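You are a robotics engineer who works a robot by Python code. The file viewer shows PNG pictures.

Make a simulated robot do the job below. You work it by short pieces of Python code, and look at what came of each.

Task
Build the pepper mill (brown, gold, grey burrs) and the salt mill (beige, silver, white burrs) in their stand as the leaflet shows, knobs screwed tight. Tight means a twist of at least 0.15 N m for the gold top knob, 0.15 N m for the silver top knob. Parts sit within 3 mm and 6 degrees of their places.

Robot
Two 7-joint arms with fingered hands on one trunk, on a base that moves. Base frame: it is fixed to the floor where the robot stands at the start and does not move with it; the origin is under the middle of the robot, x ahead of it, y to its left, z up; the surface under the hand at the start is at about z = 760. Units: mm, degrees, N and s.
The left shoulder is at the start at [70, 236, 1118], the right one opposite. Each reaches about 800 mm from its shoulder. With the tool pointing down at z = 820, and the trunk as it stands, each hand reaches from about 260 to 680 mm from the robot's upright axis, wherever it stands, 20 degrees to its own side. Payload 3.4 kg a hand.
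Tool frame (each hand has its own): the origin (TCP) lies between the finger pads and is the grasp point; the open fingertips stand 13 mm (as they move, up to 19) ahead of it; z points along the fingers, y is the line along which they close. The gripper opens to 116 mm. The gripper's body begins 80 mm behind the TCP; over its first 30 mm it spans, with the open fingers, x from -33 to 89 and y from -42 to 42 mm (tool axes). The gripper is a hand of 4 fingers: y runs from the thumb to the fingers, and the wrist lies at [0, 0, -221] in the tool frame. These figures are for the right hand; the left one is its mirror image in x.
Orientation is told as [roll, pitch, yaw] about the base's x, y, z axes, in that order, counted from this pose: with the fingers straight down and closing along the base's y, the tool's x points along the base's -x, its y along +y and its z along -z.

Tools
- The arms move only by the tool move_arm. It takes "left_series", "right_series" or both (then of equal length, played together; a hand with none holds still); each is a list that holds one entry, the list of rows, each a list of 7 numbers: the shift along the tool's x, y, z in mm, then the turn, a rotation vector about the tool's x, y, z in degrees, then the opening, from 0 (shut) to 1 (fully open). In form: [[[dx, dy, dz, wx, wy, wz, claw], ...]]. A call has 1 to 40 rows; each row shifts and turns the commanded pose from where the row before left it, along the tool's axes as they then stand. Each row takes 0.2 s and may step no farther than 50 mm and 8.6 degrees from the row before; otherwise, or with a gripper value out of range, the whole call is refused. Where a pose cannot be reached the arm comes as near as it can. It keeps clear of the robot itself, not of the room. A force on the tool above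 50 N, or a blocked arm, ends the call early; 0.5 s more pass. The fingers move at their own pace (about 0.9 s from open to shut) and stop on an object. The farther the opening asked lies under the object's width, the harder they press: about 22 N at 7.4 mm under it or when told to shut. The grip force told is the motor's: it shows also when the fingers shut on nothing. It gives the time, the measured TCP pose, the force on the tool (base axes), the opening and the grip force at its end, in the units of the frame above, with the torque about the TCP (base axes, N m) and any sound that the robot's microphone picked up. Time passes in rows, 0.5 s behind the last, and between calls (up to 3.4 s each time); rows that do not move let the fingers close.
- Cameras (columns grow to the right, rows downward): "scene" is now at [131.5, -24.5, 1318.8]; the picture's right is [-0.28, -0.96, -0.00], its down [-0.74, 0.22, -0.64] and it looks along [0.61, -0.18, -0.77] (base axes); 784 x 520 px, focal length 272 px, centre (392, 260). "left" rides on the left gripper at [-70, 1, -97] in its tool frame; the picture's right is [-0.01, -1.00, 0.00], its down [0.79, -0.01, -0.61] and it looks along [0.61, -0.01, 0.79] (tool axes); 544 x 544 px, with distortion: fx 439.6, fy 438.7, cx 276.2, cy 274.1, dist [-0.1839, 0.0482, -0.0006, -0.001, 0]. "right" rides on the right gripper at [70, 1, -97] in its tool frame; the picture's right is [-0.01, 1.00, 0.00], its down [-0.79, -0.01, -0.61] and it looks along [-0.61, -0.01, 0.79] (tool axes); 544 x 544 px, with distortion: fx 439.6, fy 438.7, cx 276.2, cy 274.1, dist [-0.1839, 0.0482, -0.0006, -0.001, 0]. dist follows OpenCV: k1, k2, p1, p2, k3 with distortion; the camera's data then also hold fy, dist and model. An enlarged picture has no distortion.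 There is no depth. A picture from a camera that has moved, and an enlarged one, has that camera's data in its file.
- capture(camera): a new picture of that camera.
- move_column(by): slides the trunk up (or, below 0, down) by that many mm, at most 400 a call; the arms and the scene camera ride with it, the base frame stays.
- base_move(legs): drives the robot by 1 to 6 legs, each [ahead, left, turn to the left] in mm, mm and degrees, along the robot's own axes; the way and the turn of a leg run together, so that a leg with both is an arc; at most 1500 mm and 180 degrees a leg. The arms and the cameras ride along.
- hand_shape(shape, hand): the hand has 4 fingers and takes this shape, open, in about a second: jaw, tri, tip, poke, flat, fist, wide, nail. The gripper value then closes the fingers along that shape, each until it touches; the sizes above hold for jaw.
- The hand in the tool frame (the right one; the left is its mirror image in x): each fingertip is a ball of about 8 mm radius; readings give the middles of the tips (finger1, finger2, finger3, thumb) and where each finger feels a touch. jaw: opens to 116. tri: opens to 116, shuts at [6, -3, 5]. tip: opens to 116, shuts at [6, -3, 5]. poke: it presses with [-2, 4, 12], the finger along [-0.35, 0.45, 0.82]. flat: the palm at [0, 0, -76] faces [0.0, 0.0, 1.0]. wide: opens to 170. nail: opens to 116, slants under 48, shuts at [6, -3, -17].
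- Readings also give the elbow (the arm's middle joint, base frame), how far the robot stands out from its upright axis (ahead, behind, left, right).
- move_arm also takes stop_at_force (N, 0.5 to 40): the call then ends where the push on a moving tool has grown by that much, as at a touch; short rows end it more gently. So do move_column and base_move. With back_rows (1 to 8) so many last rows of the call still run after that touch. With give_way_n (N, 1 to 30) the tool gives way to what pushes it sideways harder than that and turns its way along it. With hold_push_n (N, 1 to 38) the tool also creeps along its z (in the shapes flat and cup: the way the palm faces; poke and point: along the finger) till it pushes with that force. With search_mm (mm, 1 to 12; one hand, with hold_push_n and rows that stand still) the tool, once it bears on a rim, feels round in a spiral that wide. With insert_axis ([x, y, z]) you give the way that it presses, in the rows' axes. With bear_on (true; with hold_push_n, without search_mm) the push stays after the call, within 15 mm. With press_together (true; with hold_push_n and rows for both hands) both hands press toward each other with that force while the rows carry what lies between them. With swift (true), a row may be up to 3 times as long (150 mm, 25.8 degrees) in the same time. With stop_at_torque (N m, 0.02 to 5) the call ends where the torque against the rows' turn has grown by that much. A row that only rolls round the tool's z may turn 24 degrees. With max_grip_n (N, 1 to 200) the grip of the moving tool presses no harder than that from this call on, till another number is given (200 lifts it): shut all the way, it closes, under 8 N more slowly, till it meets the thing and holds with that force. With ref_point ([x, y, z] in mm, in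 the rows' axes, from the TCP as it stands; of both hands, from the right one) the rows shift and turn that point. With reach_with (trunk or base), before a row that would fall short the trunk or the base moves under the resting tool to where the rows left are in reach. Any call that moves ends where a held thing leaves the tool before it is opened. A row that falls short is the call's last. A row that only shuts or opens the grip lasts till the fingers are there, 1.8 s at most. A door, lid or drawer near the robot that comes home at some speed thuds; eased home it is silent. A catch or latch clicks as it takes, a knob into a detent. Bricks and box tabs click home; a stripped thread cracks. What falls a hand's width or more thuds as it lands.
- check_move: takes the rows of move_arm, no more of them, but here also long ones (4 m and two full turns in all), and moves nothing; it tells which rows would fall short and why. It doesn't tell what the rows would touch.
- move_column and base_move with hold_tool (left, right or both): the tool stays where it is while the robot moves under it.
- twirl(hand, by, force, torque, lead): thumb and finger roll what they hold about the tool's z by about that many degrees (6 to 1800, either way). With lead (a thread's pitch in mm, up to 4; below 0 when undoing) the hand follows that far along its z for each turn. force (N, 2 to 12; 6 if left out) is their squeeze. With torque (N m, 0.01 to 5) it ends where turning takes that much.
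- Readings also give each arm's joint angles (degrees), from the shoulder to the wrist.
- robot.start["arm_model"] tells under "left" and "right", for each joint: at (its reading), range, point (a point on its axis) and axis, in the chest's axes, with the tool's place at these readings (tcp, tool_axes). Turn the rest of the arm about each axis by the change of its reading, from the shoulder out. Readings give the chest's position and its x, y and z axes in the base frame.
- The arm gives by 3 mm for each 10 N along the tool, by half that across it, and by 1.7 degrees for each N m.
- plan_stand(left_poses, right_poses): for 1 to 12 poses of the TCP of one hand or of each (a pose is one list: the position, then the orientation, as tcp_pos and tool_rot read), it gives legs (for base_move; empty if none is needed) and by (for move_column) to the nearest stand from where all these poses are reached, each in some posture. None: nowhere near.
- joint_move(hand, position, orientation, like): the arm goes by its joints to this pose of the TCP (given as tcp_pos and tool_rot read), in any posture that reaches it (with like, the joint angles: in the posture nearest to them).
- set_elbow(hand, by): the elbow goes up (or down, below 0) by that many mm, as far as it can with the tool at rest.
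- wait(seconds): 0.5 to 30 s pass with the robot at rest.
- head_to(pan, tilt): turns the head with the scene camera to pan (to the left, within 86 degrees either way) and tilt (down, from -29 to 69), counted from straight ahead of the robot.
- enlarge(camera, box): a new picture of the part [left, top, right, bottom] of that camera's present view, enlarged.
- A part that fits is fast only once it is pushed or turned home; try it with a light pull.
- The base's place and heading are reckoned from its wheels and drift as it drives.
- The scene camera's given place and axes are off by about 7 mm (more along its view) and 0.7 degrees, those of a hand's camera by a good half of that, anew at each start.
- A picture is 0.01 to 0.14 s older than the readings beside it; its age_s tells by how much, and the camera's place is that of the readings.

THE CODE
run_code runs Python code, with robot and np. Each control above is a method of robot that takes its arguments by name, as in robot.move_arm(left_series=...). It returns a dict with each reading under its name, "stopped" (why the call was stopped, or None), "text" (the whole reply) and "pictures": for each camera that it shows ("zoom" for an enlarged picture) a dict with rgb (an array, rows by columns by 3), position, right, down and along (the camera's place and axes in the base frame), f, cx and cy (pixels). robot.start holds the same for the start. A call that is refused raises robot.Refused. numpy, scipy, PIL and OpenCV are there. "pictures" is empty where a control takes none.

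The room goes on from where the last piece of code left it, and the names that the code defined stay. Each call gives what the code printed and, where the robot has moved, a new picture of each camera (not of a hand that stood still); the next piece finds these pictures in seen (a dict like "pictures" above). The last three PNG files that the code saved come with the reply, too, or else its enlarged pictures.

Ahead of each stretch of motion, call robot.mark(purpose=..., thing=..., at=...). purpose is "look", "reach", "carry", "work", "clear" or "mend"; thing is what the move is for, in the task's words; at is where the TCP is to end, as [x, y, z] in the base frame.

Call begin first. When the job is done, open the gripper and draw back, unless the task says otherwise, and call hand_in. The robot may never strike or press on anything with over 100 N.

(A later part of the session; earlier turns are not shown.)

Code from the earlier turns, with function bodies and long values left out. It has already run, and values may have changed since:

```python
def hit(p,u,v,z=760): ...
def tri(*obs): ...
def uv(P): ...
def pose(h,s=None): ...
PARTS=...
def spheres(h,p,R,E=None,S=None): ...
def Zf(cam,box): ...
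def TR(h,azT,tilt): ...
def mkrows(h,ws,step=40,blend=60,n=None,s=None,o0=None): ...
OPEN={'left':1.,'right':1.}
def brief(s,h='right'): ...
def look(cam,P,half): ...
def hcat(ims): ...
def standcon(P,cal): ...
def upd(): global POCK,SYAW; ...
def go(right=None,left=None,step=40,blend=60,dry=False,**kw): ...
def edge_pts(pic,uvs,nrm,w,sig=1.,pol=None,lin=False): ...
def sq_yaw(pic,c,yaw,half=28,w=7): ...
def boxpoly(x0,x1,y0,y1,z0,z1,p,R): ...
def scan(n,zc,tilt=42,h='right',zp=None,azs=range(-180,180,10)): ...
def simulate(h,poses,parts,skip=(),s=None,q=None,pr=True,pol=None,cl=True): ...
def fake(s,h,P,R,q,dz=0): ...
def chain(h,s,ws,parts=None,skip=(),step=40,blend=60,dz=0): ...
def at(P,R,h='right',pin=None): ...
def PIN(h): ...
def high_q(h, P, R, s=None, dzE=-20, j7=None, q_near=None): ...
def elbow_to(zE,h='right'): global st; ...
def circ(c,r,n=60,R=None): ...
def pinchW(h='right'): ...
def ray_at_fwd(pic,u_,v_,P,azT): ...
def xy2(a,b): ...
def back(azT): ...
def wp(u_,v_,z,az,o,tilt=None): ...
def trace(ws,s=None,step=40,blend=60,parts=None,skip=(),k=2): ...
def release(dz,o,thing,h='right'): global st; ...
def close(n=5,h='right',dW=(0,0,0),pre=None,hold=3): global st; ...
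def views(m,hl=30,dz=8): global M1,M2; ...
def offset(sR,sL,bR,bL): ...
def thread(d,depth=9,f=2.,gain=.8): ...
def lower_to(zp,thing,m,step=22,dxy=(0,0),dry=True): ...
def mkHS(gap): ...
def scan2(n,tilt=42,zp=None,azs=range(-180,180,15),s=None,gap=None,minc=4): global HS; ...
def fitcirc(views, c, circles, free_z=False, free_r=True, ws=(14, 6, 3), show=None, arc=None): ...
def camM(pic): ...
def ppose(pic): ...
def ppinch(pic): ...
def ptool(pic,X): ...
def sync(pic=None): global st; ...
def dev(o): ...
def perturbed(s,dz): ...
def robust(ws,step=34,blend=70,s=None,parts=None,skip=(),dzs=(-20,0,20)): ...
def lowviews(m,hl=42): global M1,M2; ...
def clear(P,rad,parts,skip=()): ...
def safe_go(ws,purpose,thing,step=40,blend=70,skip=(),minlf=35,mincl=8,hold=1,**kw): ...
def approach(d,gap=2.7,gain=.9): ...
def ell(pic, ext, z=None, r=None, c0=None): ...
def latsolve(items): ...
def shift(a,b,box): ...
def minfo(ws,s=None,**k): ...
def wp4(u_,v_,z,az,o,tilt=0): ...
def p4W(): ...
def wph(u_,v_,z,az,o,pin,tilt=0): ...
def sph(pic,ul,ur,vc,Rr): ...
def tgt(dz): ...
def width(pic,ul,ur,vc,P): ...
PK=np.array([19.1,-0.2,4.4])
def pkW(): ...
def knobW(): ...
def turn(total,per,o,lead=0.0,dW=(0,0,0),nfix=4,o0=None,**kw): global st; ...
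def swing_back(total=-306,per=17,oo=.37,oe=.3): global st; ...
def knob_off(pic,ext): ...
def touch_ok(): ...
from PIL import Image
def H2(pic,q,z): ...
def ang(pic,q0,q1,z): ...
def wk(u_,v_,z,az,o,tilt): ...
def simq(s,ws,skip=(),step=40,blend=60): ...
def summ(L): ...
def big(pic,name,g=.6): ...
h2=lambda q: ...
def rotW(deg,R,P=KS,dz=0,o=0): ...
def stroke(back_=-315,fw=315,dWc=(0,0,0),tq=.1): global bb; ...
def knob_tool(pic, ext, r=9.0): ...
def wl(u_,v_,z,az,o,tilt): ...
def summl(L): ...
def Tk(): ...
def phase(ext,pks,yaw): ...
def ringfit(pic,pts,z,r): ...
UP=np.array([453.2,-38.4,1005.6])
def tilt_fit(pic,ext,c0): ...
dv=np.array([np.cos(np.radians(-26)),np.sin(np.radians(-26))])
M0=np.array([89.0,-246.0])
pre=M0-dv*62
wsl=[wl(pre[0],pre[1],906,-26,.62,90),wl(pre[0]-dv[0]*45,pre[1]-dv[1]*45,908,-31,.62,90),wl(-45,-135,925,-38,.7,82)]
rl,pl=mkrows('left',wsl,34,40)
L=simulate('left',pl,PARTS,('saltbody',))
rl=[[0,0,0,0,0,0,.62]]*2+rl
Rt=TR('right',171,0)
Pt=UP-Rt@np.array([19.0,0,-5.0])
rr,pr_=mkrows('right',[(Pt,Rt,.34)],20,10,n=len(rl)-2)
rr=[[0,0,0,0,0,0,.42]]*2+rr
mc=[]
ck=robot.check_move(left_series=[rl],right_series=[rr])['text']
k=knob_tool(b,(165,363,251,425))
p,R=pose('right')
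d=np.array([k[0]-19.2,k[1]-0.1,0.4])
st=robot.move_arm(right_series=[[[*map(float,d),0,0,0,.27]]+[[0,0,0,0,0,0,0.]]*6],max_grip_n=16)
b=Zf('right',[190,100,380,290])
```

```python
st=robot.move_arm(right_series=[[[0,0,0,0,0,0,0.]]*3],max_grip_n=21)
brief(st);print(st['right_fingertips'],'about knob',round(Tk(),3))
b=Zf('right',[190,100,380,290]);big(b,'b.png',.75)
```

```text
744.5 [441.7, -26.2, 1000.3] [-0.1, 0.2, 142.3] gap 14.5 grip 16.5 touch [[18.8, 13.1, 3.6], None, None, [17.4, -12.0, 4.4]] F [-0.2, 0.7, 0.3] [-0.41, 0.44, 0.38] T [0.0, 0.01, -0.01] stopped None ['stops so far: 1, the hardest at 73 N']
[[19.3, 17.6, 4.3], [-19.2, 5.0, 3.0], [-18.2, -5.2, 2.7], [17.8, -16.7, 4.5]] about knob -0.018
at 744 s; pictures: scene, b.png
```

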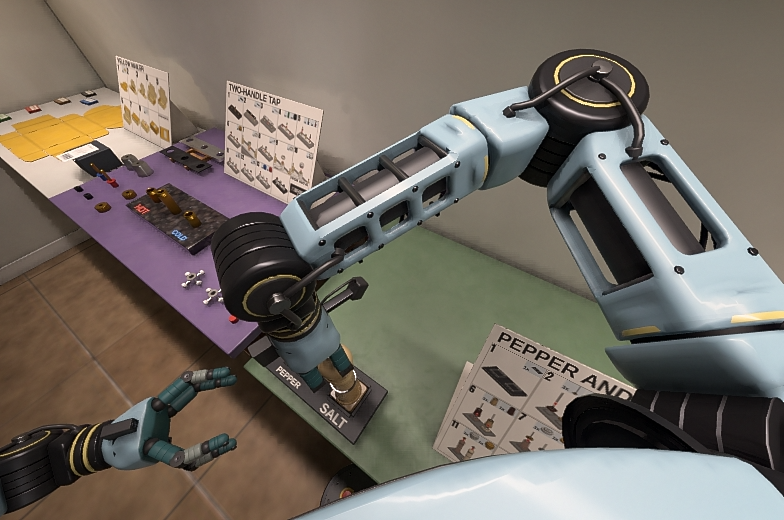

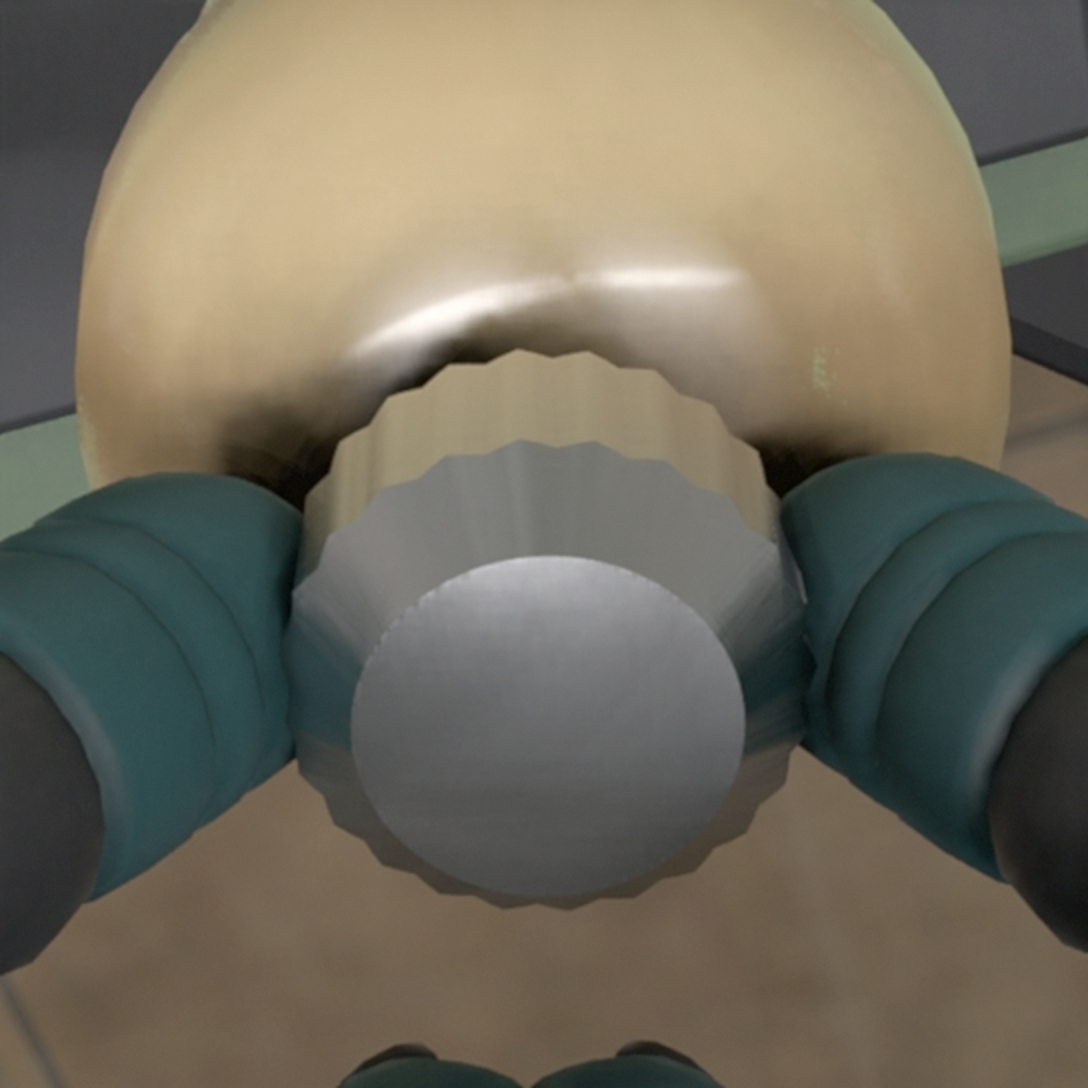

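```python
turn(6,1.5,0,stop_at_torque=0.23)
brief(st);print(st['right_fingertips'],'about knob',round(Tk(),3))
b=Zf('right',[190,100,380,290]);big(b,'b.png',.75)
```

```text
745.8 [440.7, -24.7, 999.7] [0.0, 0.0, 136.8] gap 13.8 grip 20.9 touch [[19.2, 13.6, 3.5], None, None, [18.1, -11.9, 3.7]] F [-0.3, 0.4, 0.0] None T [0.0, 0.06, 0.09] stopped None ['stops so far: 1, the hardest at 73 N']
[[19.3, 17.6, 4.3], [-19.2, 5.0, 3.0], [-18.2, -5.2, 2.7], [17.6, -16.4, 4.0]] about knob 0.089
at 746 s; pictures: scene, right, b.png
```

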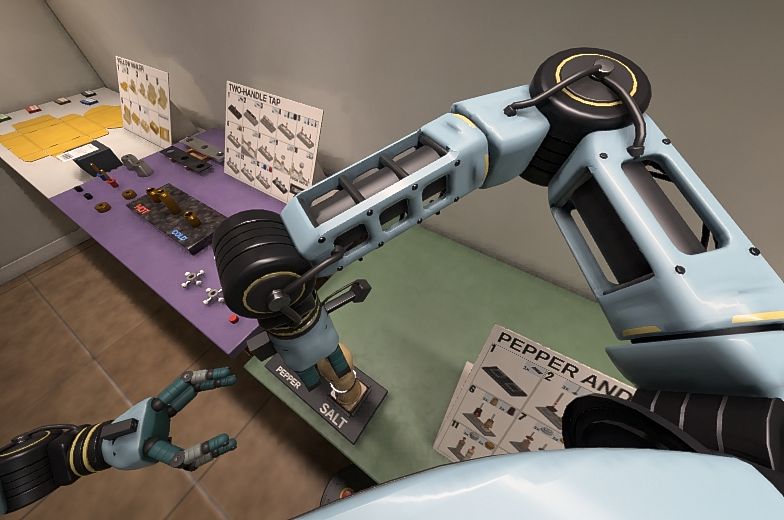

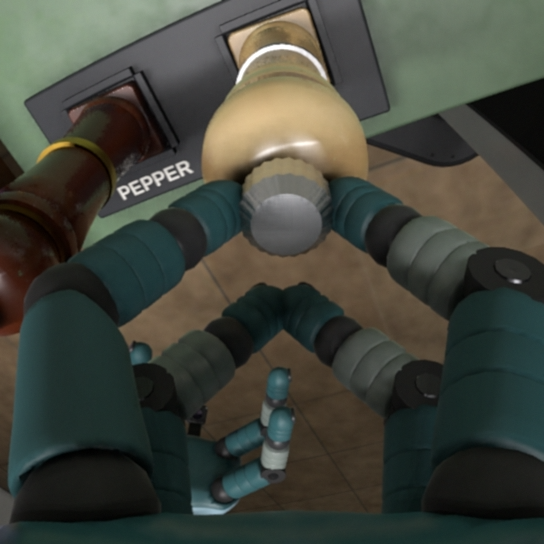

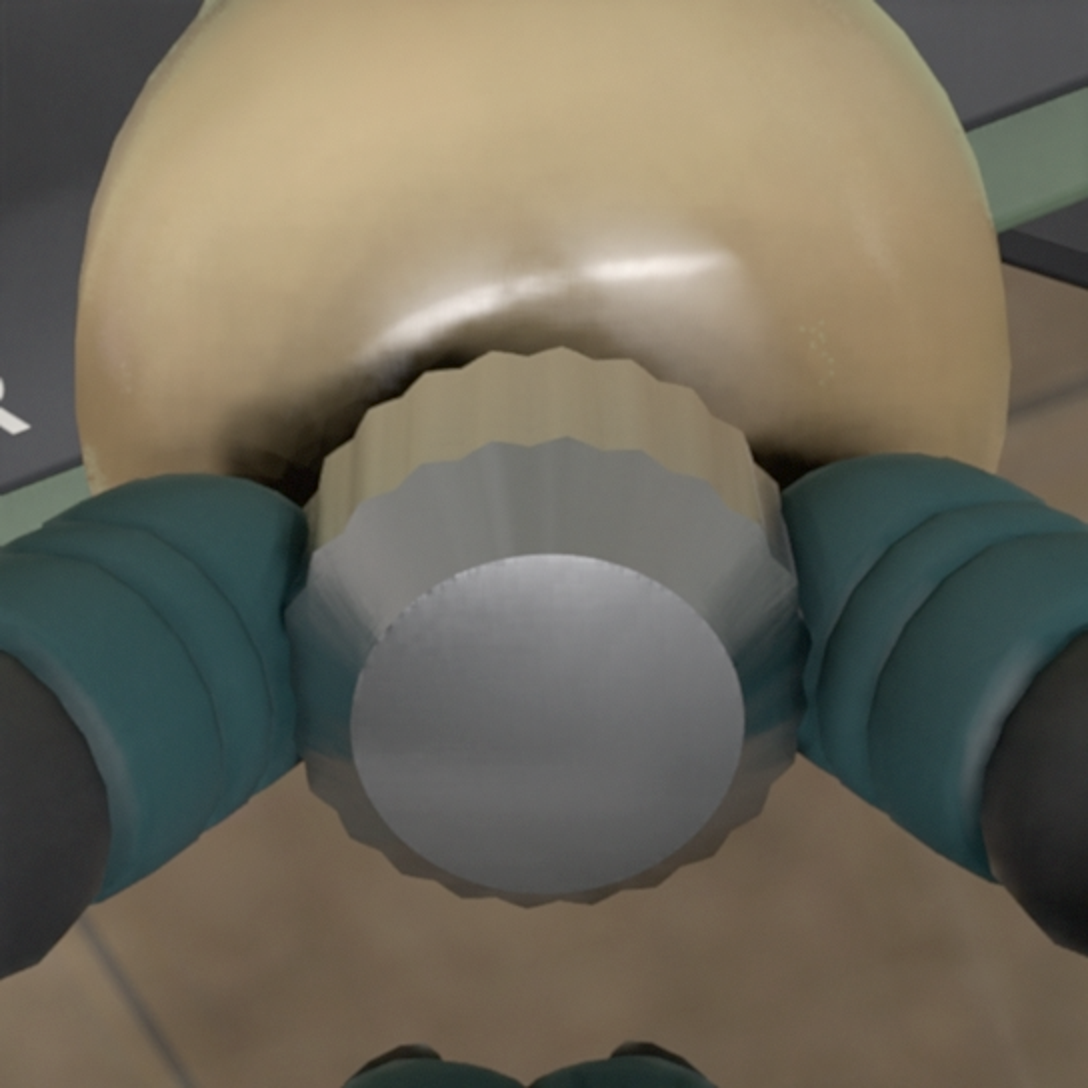

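```python
turn(5,1.25,0,stop_at_torque=0.14)
brief(st);print(st['right_fingertips'],'about knob',round(Tk(),3))
b=Zf('right',[190,100,380,290]);big(b,'b.png',.75)
```

```text
747.1 [443.8, -23.1, 1001.3] [-0.1, 0.1, 131.9] gap 13.8 grip 20.7 touch [[18.6, 12.2, 3.5], None, None, [18.7, -12.1, 3.9]] F [0.1, -0.6, -0.5] None T [0.01, -0.01, 0.17] stopped None ['stops so far: 1, the hardest at 73 N']
[[18.4, 17.0, 3.3], [-19.2, 5.0, 3.0], [-18.2, -5.2, 2.7], [17.6, -16.4, 4.0]] about knob 0.176
at 747 s; pictures: scene, right, b.png
```

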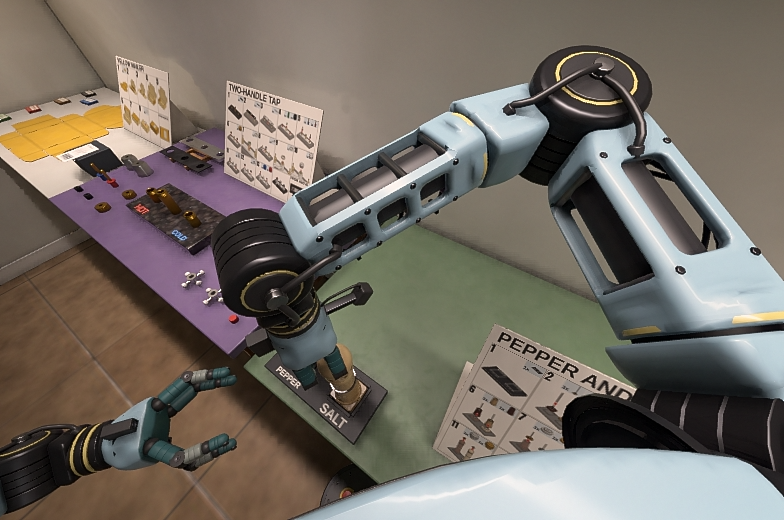

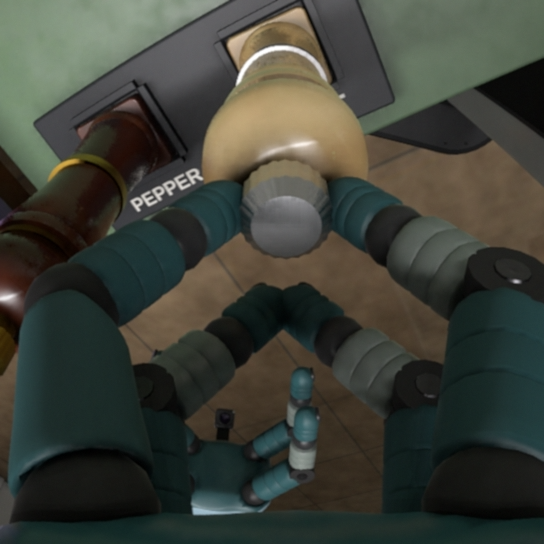

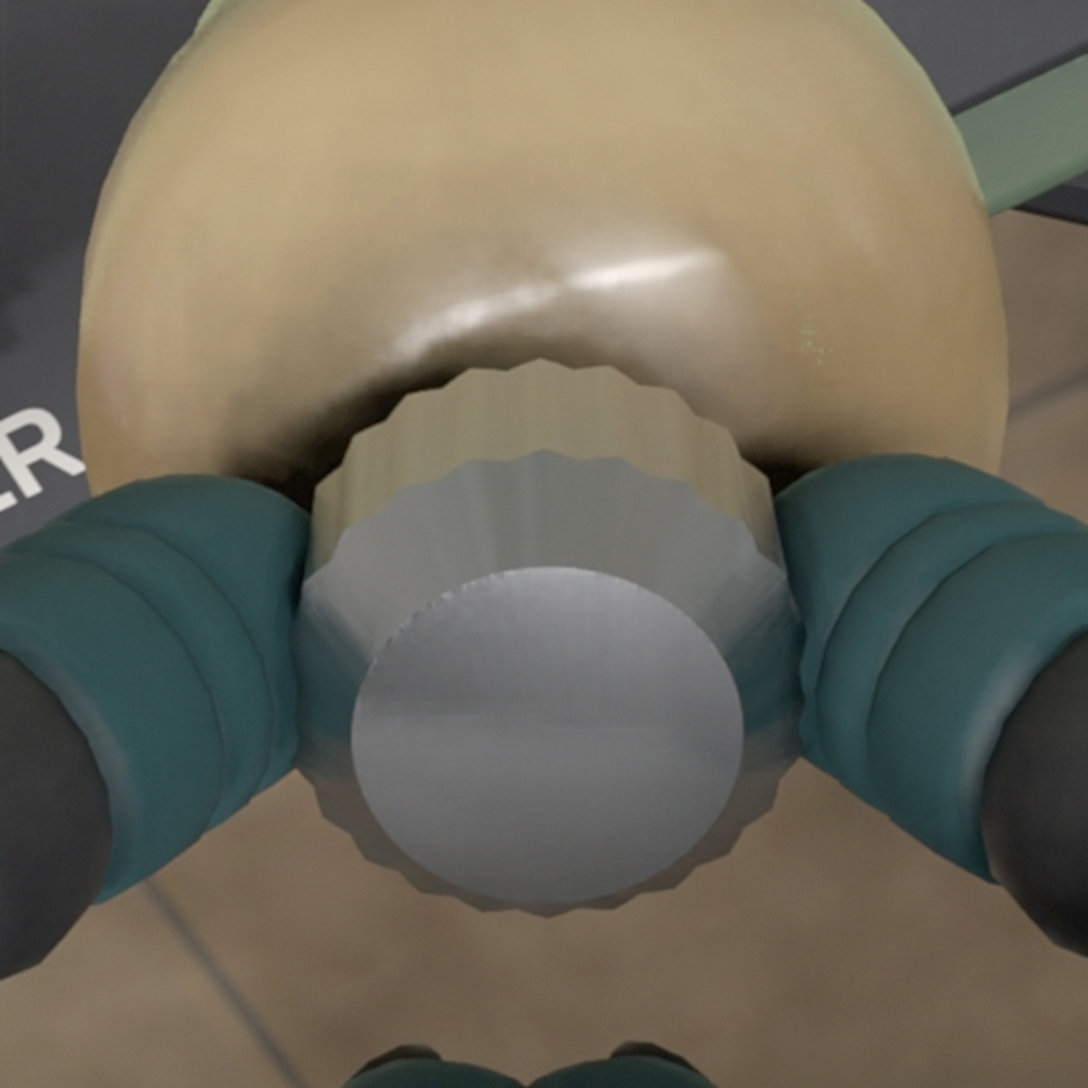

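```python
turn(5,1.25,0,stop_at_torque=0.08)
brief(st);print(st['right_fingertips'],'about knob',round(Tk(),3))
b=Zf('right',[190,100,380,290]);big(b,'b.png',.75)
```

```text
748.6 [444.0, -22.2, 1001.0] [-0.2, 0.4, 127.1] gap 13.8 grip 20.6 touch [[17.5, 12.8, 3.8], None, None, [17.7, -12.4, 3.8]] F [0.8, -0.1, 0.7] None T [0.03, 0.0, 0.24] stopped None ['stops so far: 1, the hardest at 73 N']
[[18.4, 17.0, 3.3], [-19.2, 5.0, 3.0], [-18.2, -5.2, 2.7], [17.6, -16.4, 4.0]] about knob 0.229
at 749 s; pictures: scene, right, b.png
```

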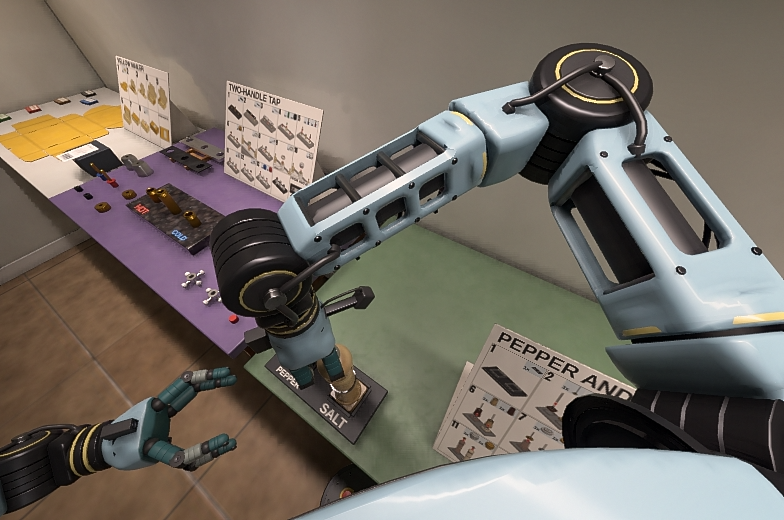

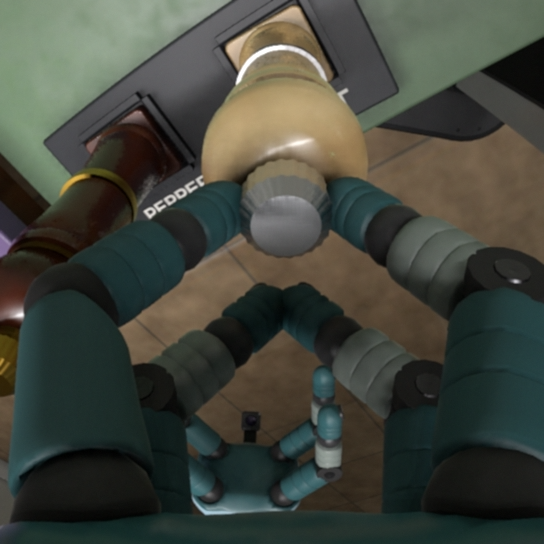

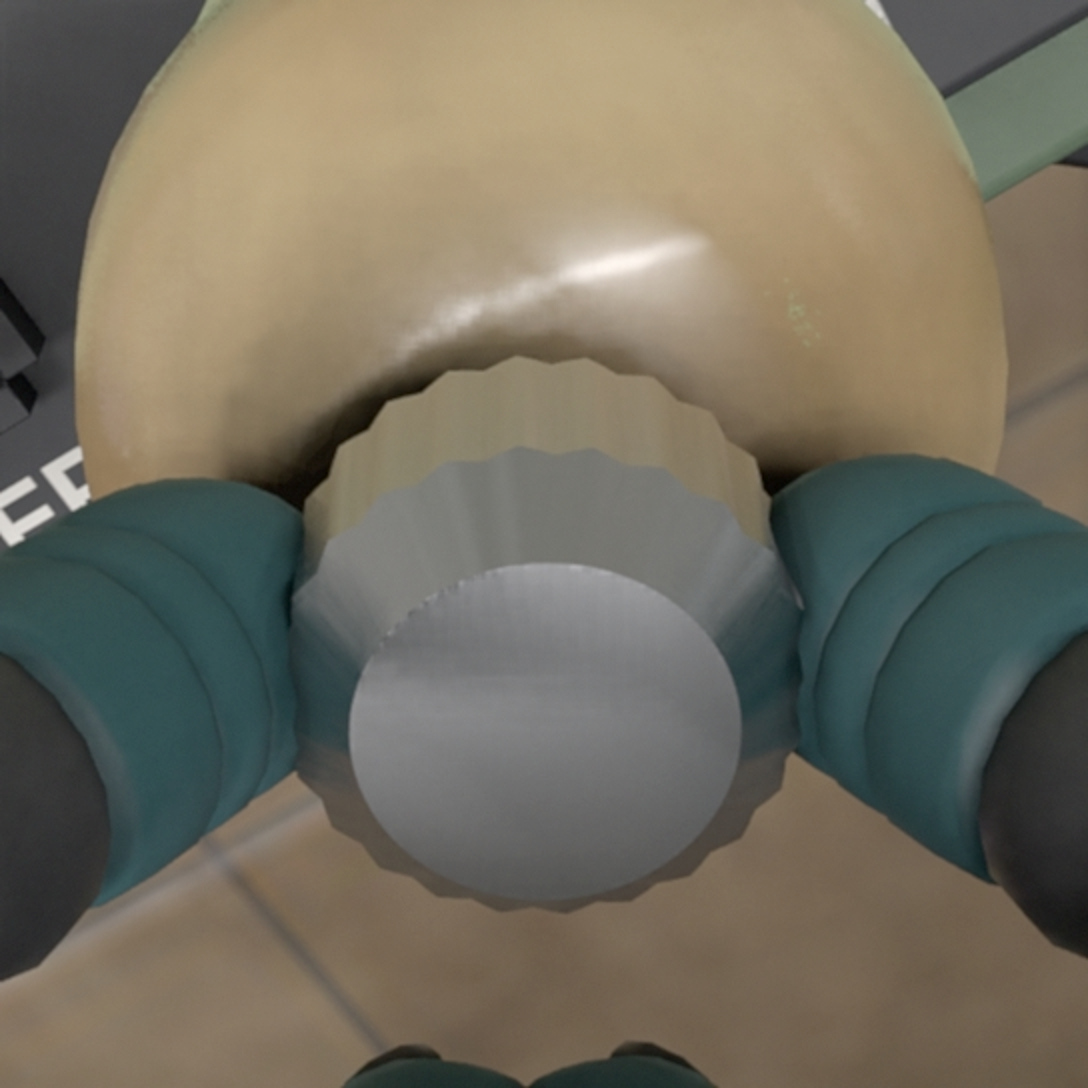

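```python
p,R=pose('right')
PARTS['saltknob']=(89,-245.5,13,249)
robot.mark(purpose='clear',thing='silver top knob',at=list(map(float,p)))
st=robot.move_arm(right_series=[[[0,0,0,0,0,0,.4]]]);OPEN['right']=.4;brief(st)
HS=mkHS(48)
k0=uv(p+R@PK)
ws=[wk(k0[0],k0[1],1048,147.4,.45,0),wk(215,-215,1075,170,.7,18)]
ok=safe_go(ws,'clear','silver top knob',step=36,blend=35,minlf=35,mincl=3,hold=1)
s1=look('scene',[478,20,890],150)
a=Zf('left',[180,0,544,364])
```

```text
750.0 [443.9, -22.2, 1001.4] [-0.1, 0.3, 126.7] gap 46.4 grip 0.1 touch None F [-0.3, -0.5, -0.1] [-0.06, -0.03, -0.38] T [0.02, -0.01, 0.0] stopped None ['stops so far: 1, the hardest at 73 N']
right 9 rows; min clear 7 saltknob row 0 leaflet 136 maxerr 0.2 end q [102.  37. -86. 107. -64.  86.  41.] elbow [ 392. -498. 1248.] min mg 27
right tcp [ 567.6  -46.5 1084.1] err [ 0.16 -1.57 -0.99] [0.1  0.17 0.  ] gap 80.0 grip 0.0 F [-0.4, 1.0, -0.1] 
   q [101.7, 37.1, -85.3, 107.2, -63.8, 86.3, 41.0] elbow [650.2, -383.9, 1243.6] tips [[18.8, 47.8, 5.1], [-19.9, 48.1, 4.5], [-18.8, -48.3, 5.0], [18.8, -48.0, 5.1]]
stopped None ["right joints allow a turn about the tool's z of: [170.0, -220.0]", 'stops so far: 1, the hardest at 73 N'] chest [208.4, -194.3, 1194.8]
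at 752 s; pictures: scene, right, 1278_zoom.png, 1279_zoom.png
```

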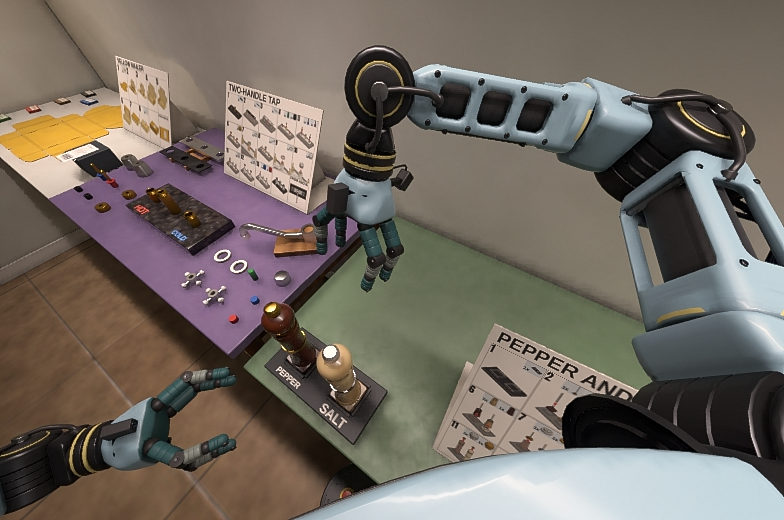

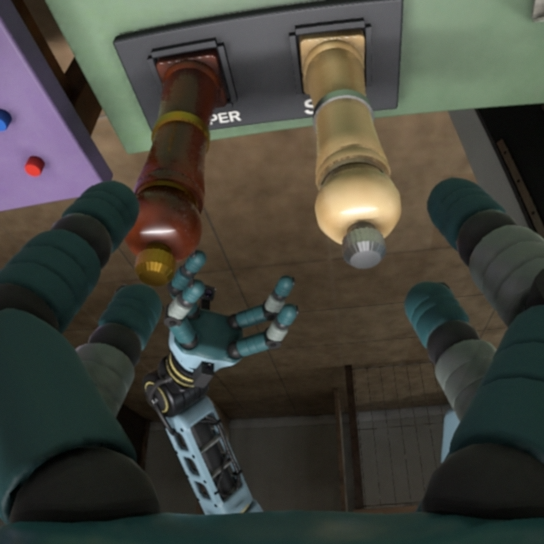

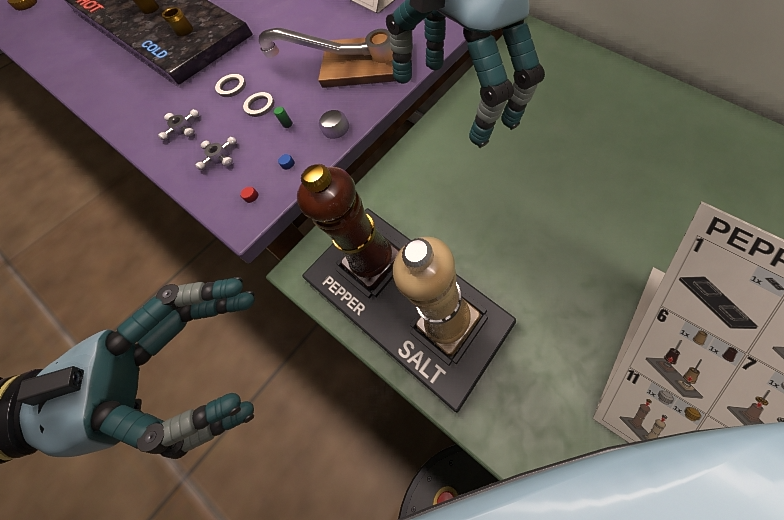

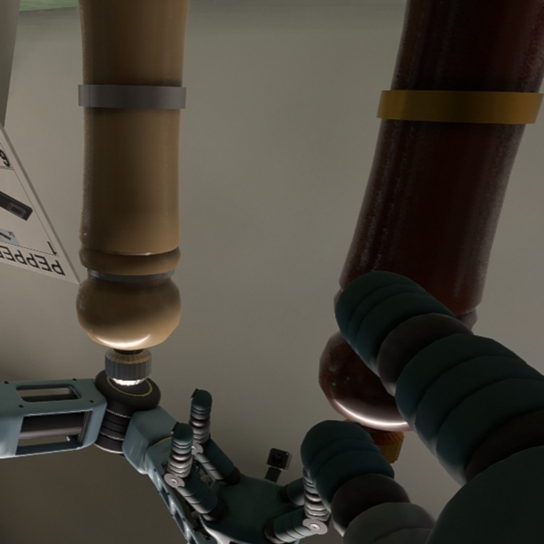

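```python
b1=Zf('right',[270,5,390,125]);b2=Zf('right',[130,20,250,140])
b3=Zf('right',[90,0,420,330])
im=np.hstack([b1['rgb'],b2['rgb']]);Image.fromarray((np.clip((im/255.)**.7,0,1)*255).astype('uint8')).resize((1632,816),Image.BICUBIC).save('bases.png')
Image.fromarray((np.clip((b3['rgb'][::-1,::-1]/255.)**.75,0,1)*255).astype('uint8')).resize((1088,1088),Image.BICUBIC).save('both.png')
s4=look('scene',[478,20,900],105);Image.fromarray(s4['rgb']).save('s4.png')
```

```text
at 752 s; pictures: bases.png, both.png, s4.png
```

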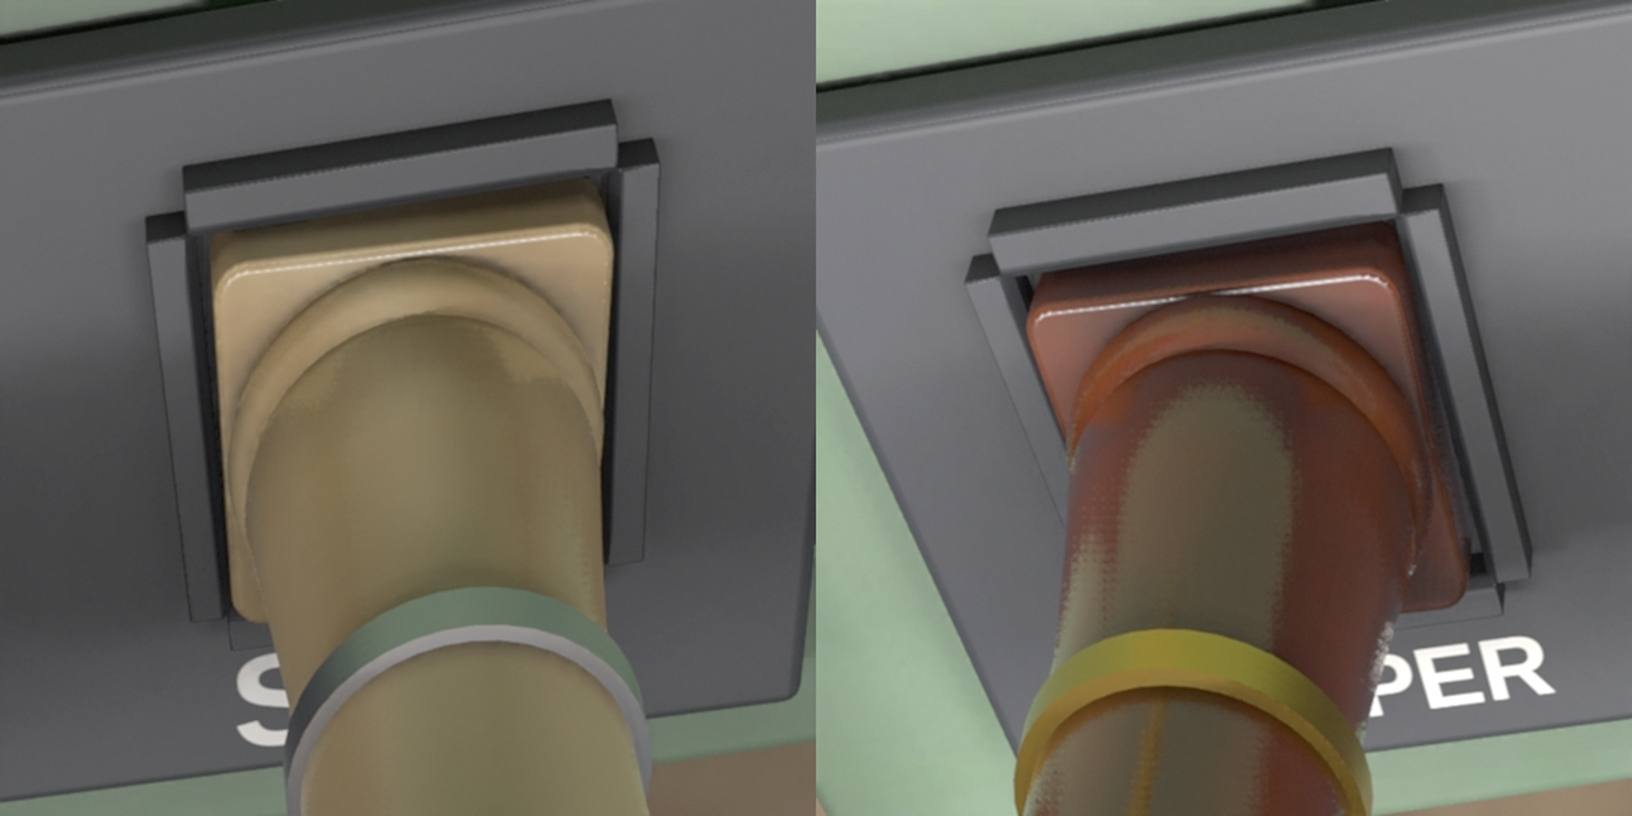

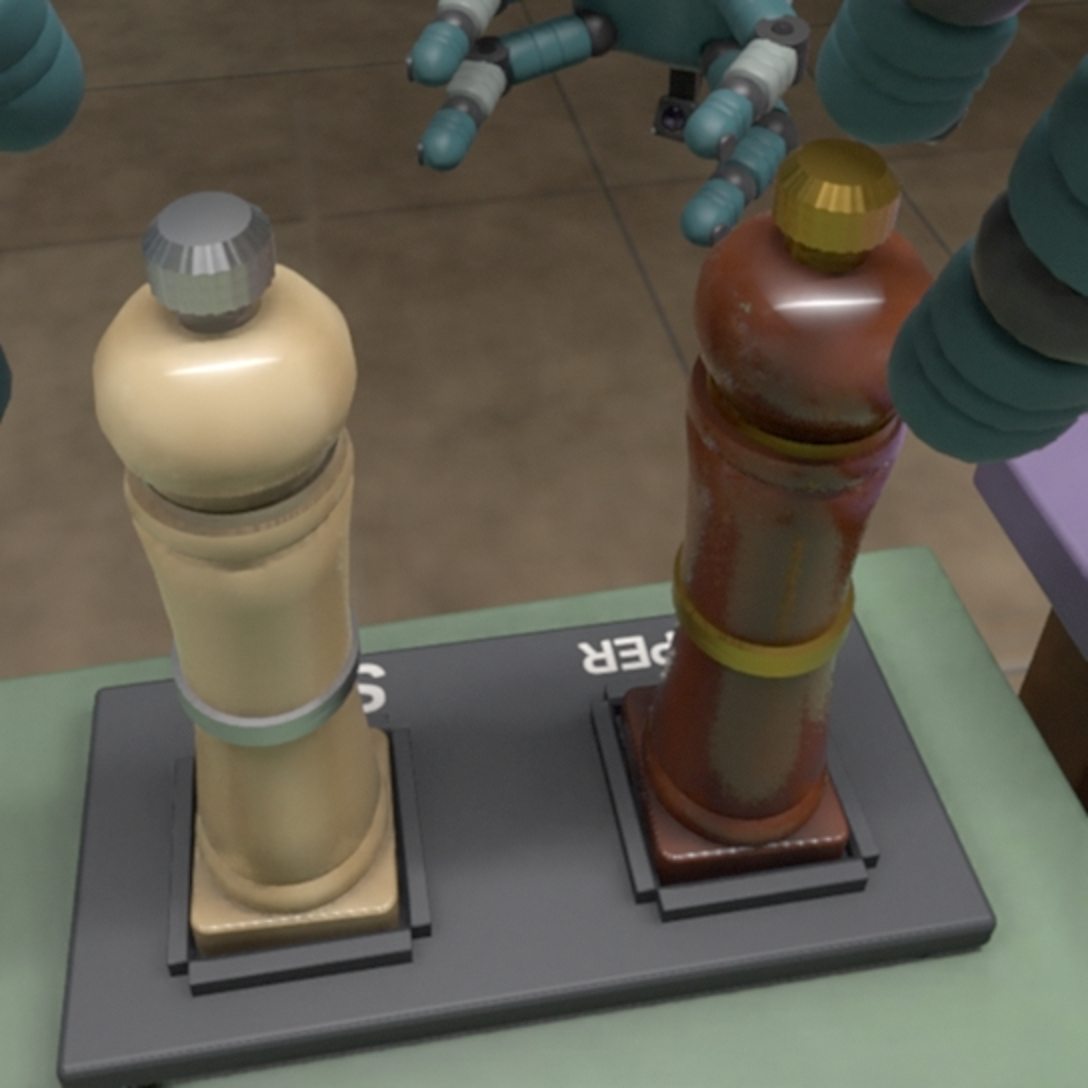

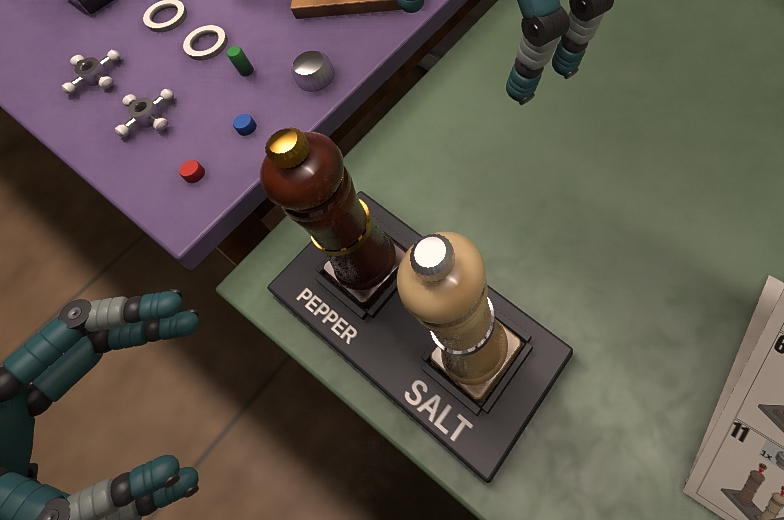

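```python
Xs,r1=tri((b3,441,431),(s4,431,251));Xg,r2=tri((b3,124.5,462),(s4,284,142))
print(np.round(Xs,1),r1,np.round(Xg,1),r2,'spacing',np.linalg.norm(Xs-Xg))
q=lambda x,y:(x/1.5,y/1.5)
cs=[hit(b1,*q(188,235),786),hit(b1,*q(618,169),786),hit(b1,*q(228,615),786),hit(b1,*q(608,565),786)]
cg=[hit(b2,*q(1001-816,276),786),hit(b2,*q(1396-816,215),786),hit(b2,*q(1500-816,582),786)]
print('salt pocket',np.round(np.mean(cs,0),1),'pepper pocket',np.round((cg[0]+cg[2])/2,1))
def an(pic,p0,p1,z):
    d=hit(pic,*p1,z)-hit(pic,*p0,z);return np.degrees(np.arctan2(d[1],d[0]))
print('salt yaw',an(b1,q(245,272),q(580,232),794)-an(b1,q(188,235),q(618,169),786),'pepper yaw',an(b2,q(1050-816,312),q(1370-816,279),794)-an(b2,q(1001-816,276),q(1396-816,215),786))
```

```text
[ 455.3  -38.5 1005.3] [0.1, 0.1] [ 503.7   80.4 1006.2] [0.6, 0.6] spacing 128.37472544166434
salt pocket [454.1 -38.6 786. ] pepper pocket [503.3  79.9 786. ]
salt yaw -1.7833517497887073 pepper yaw -2.670807157434922
at 752 s; pictures: none, as the robot has not moved
```

Request:
hand_in()

```text
Handed in.
```

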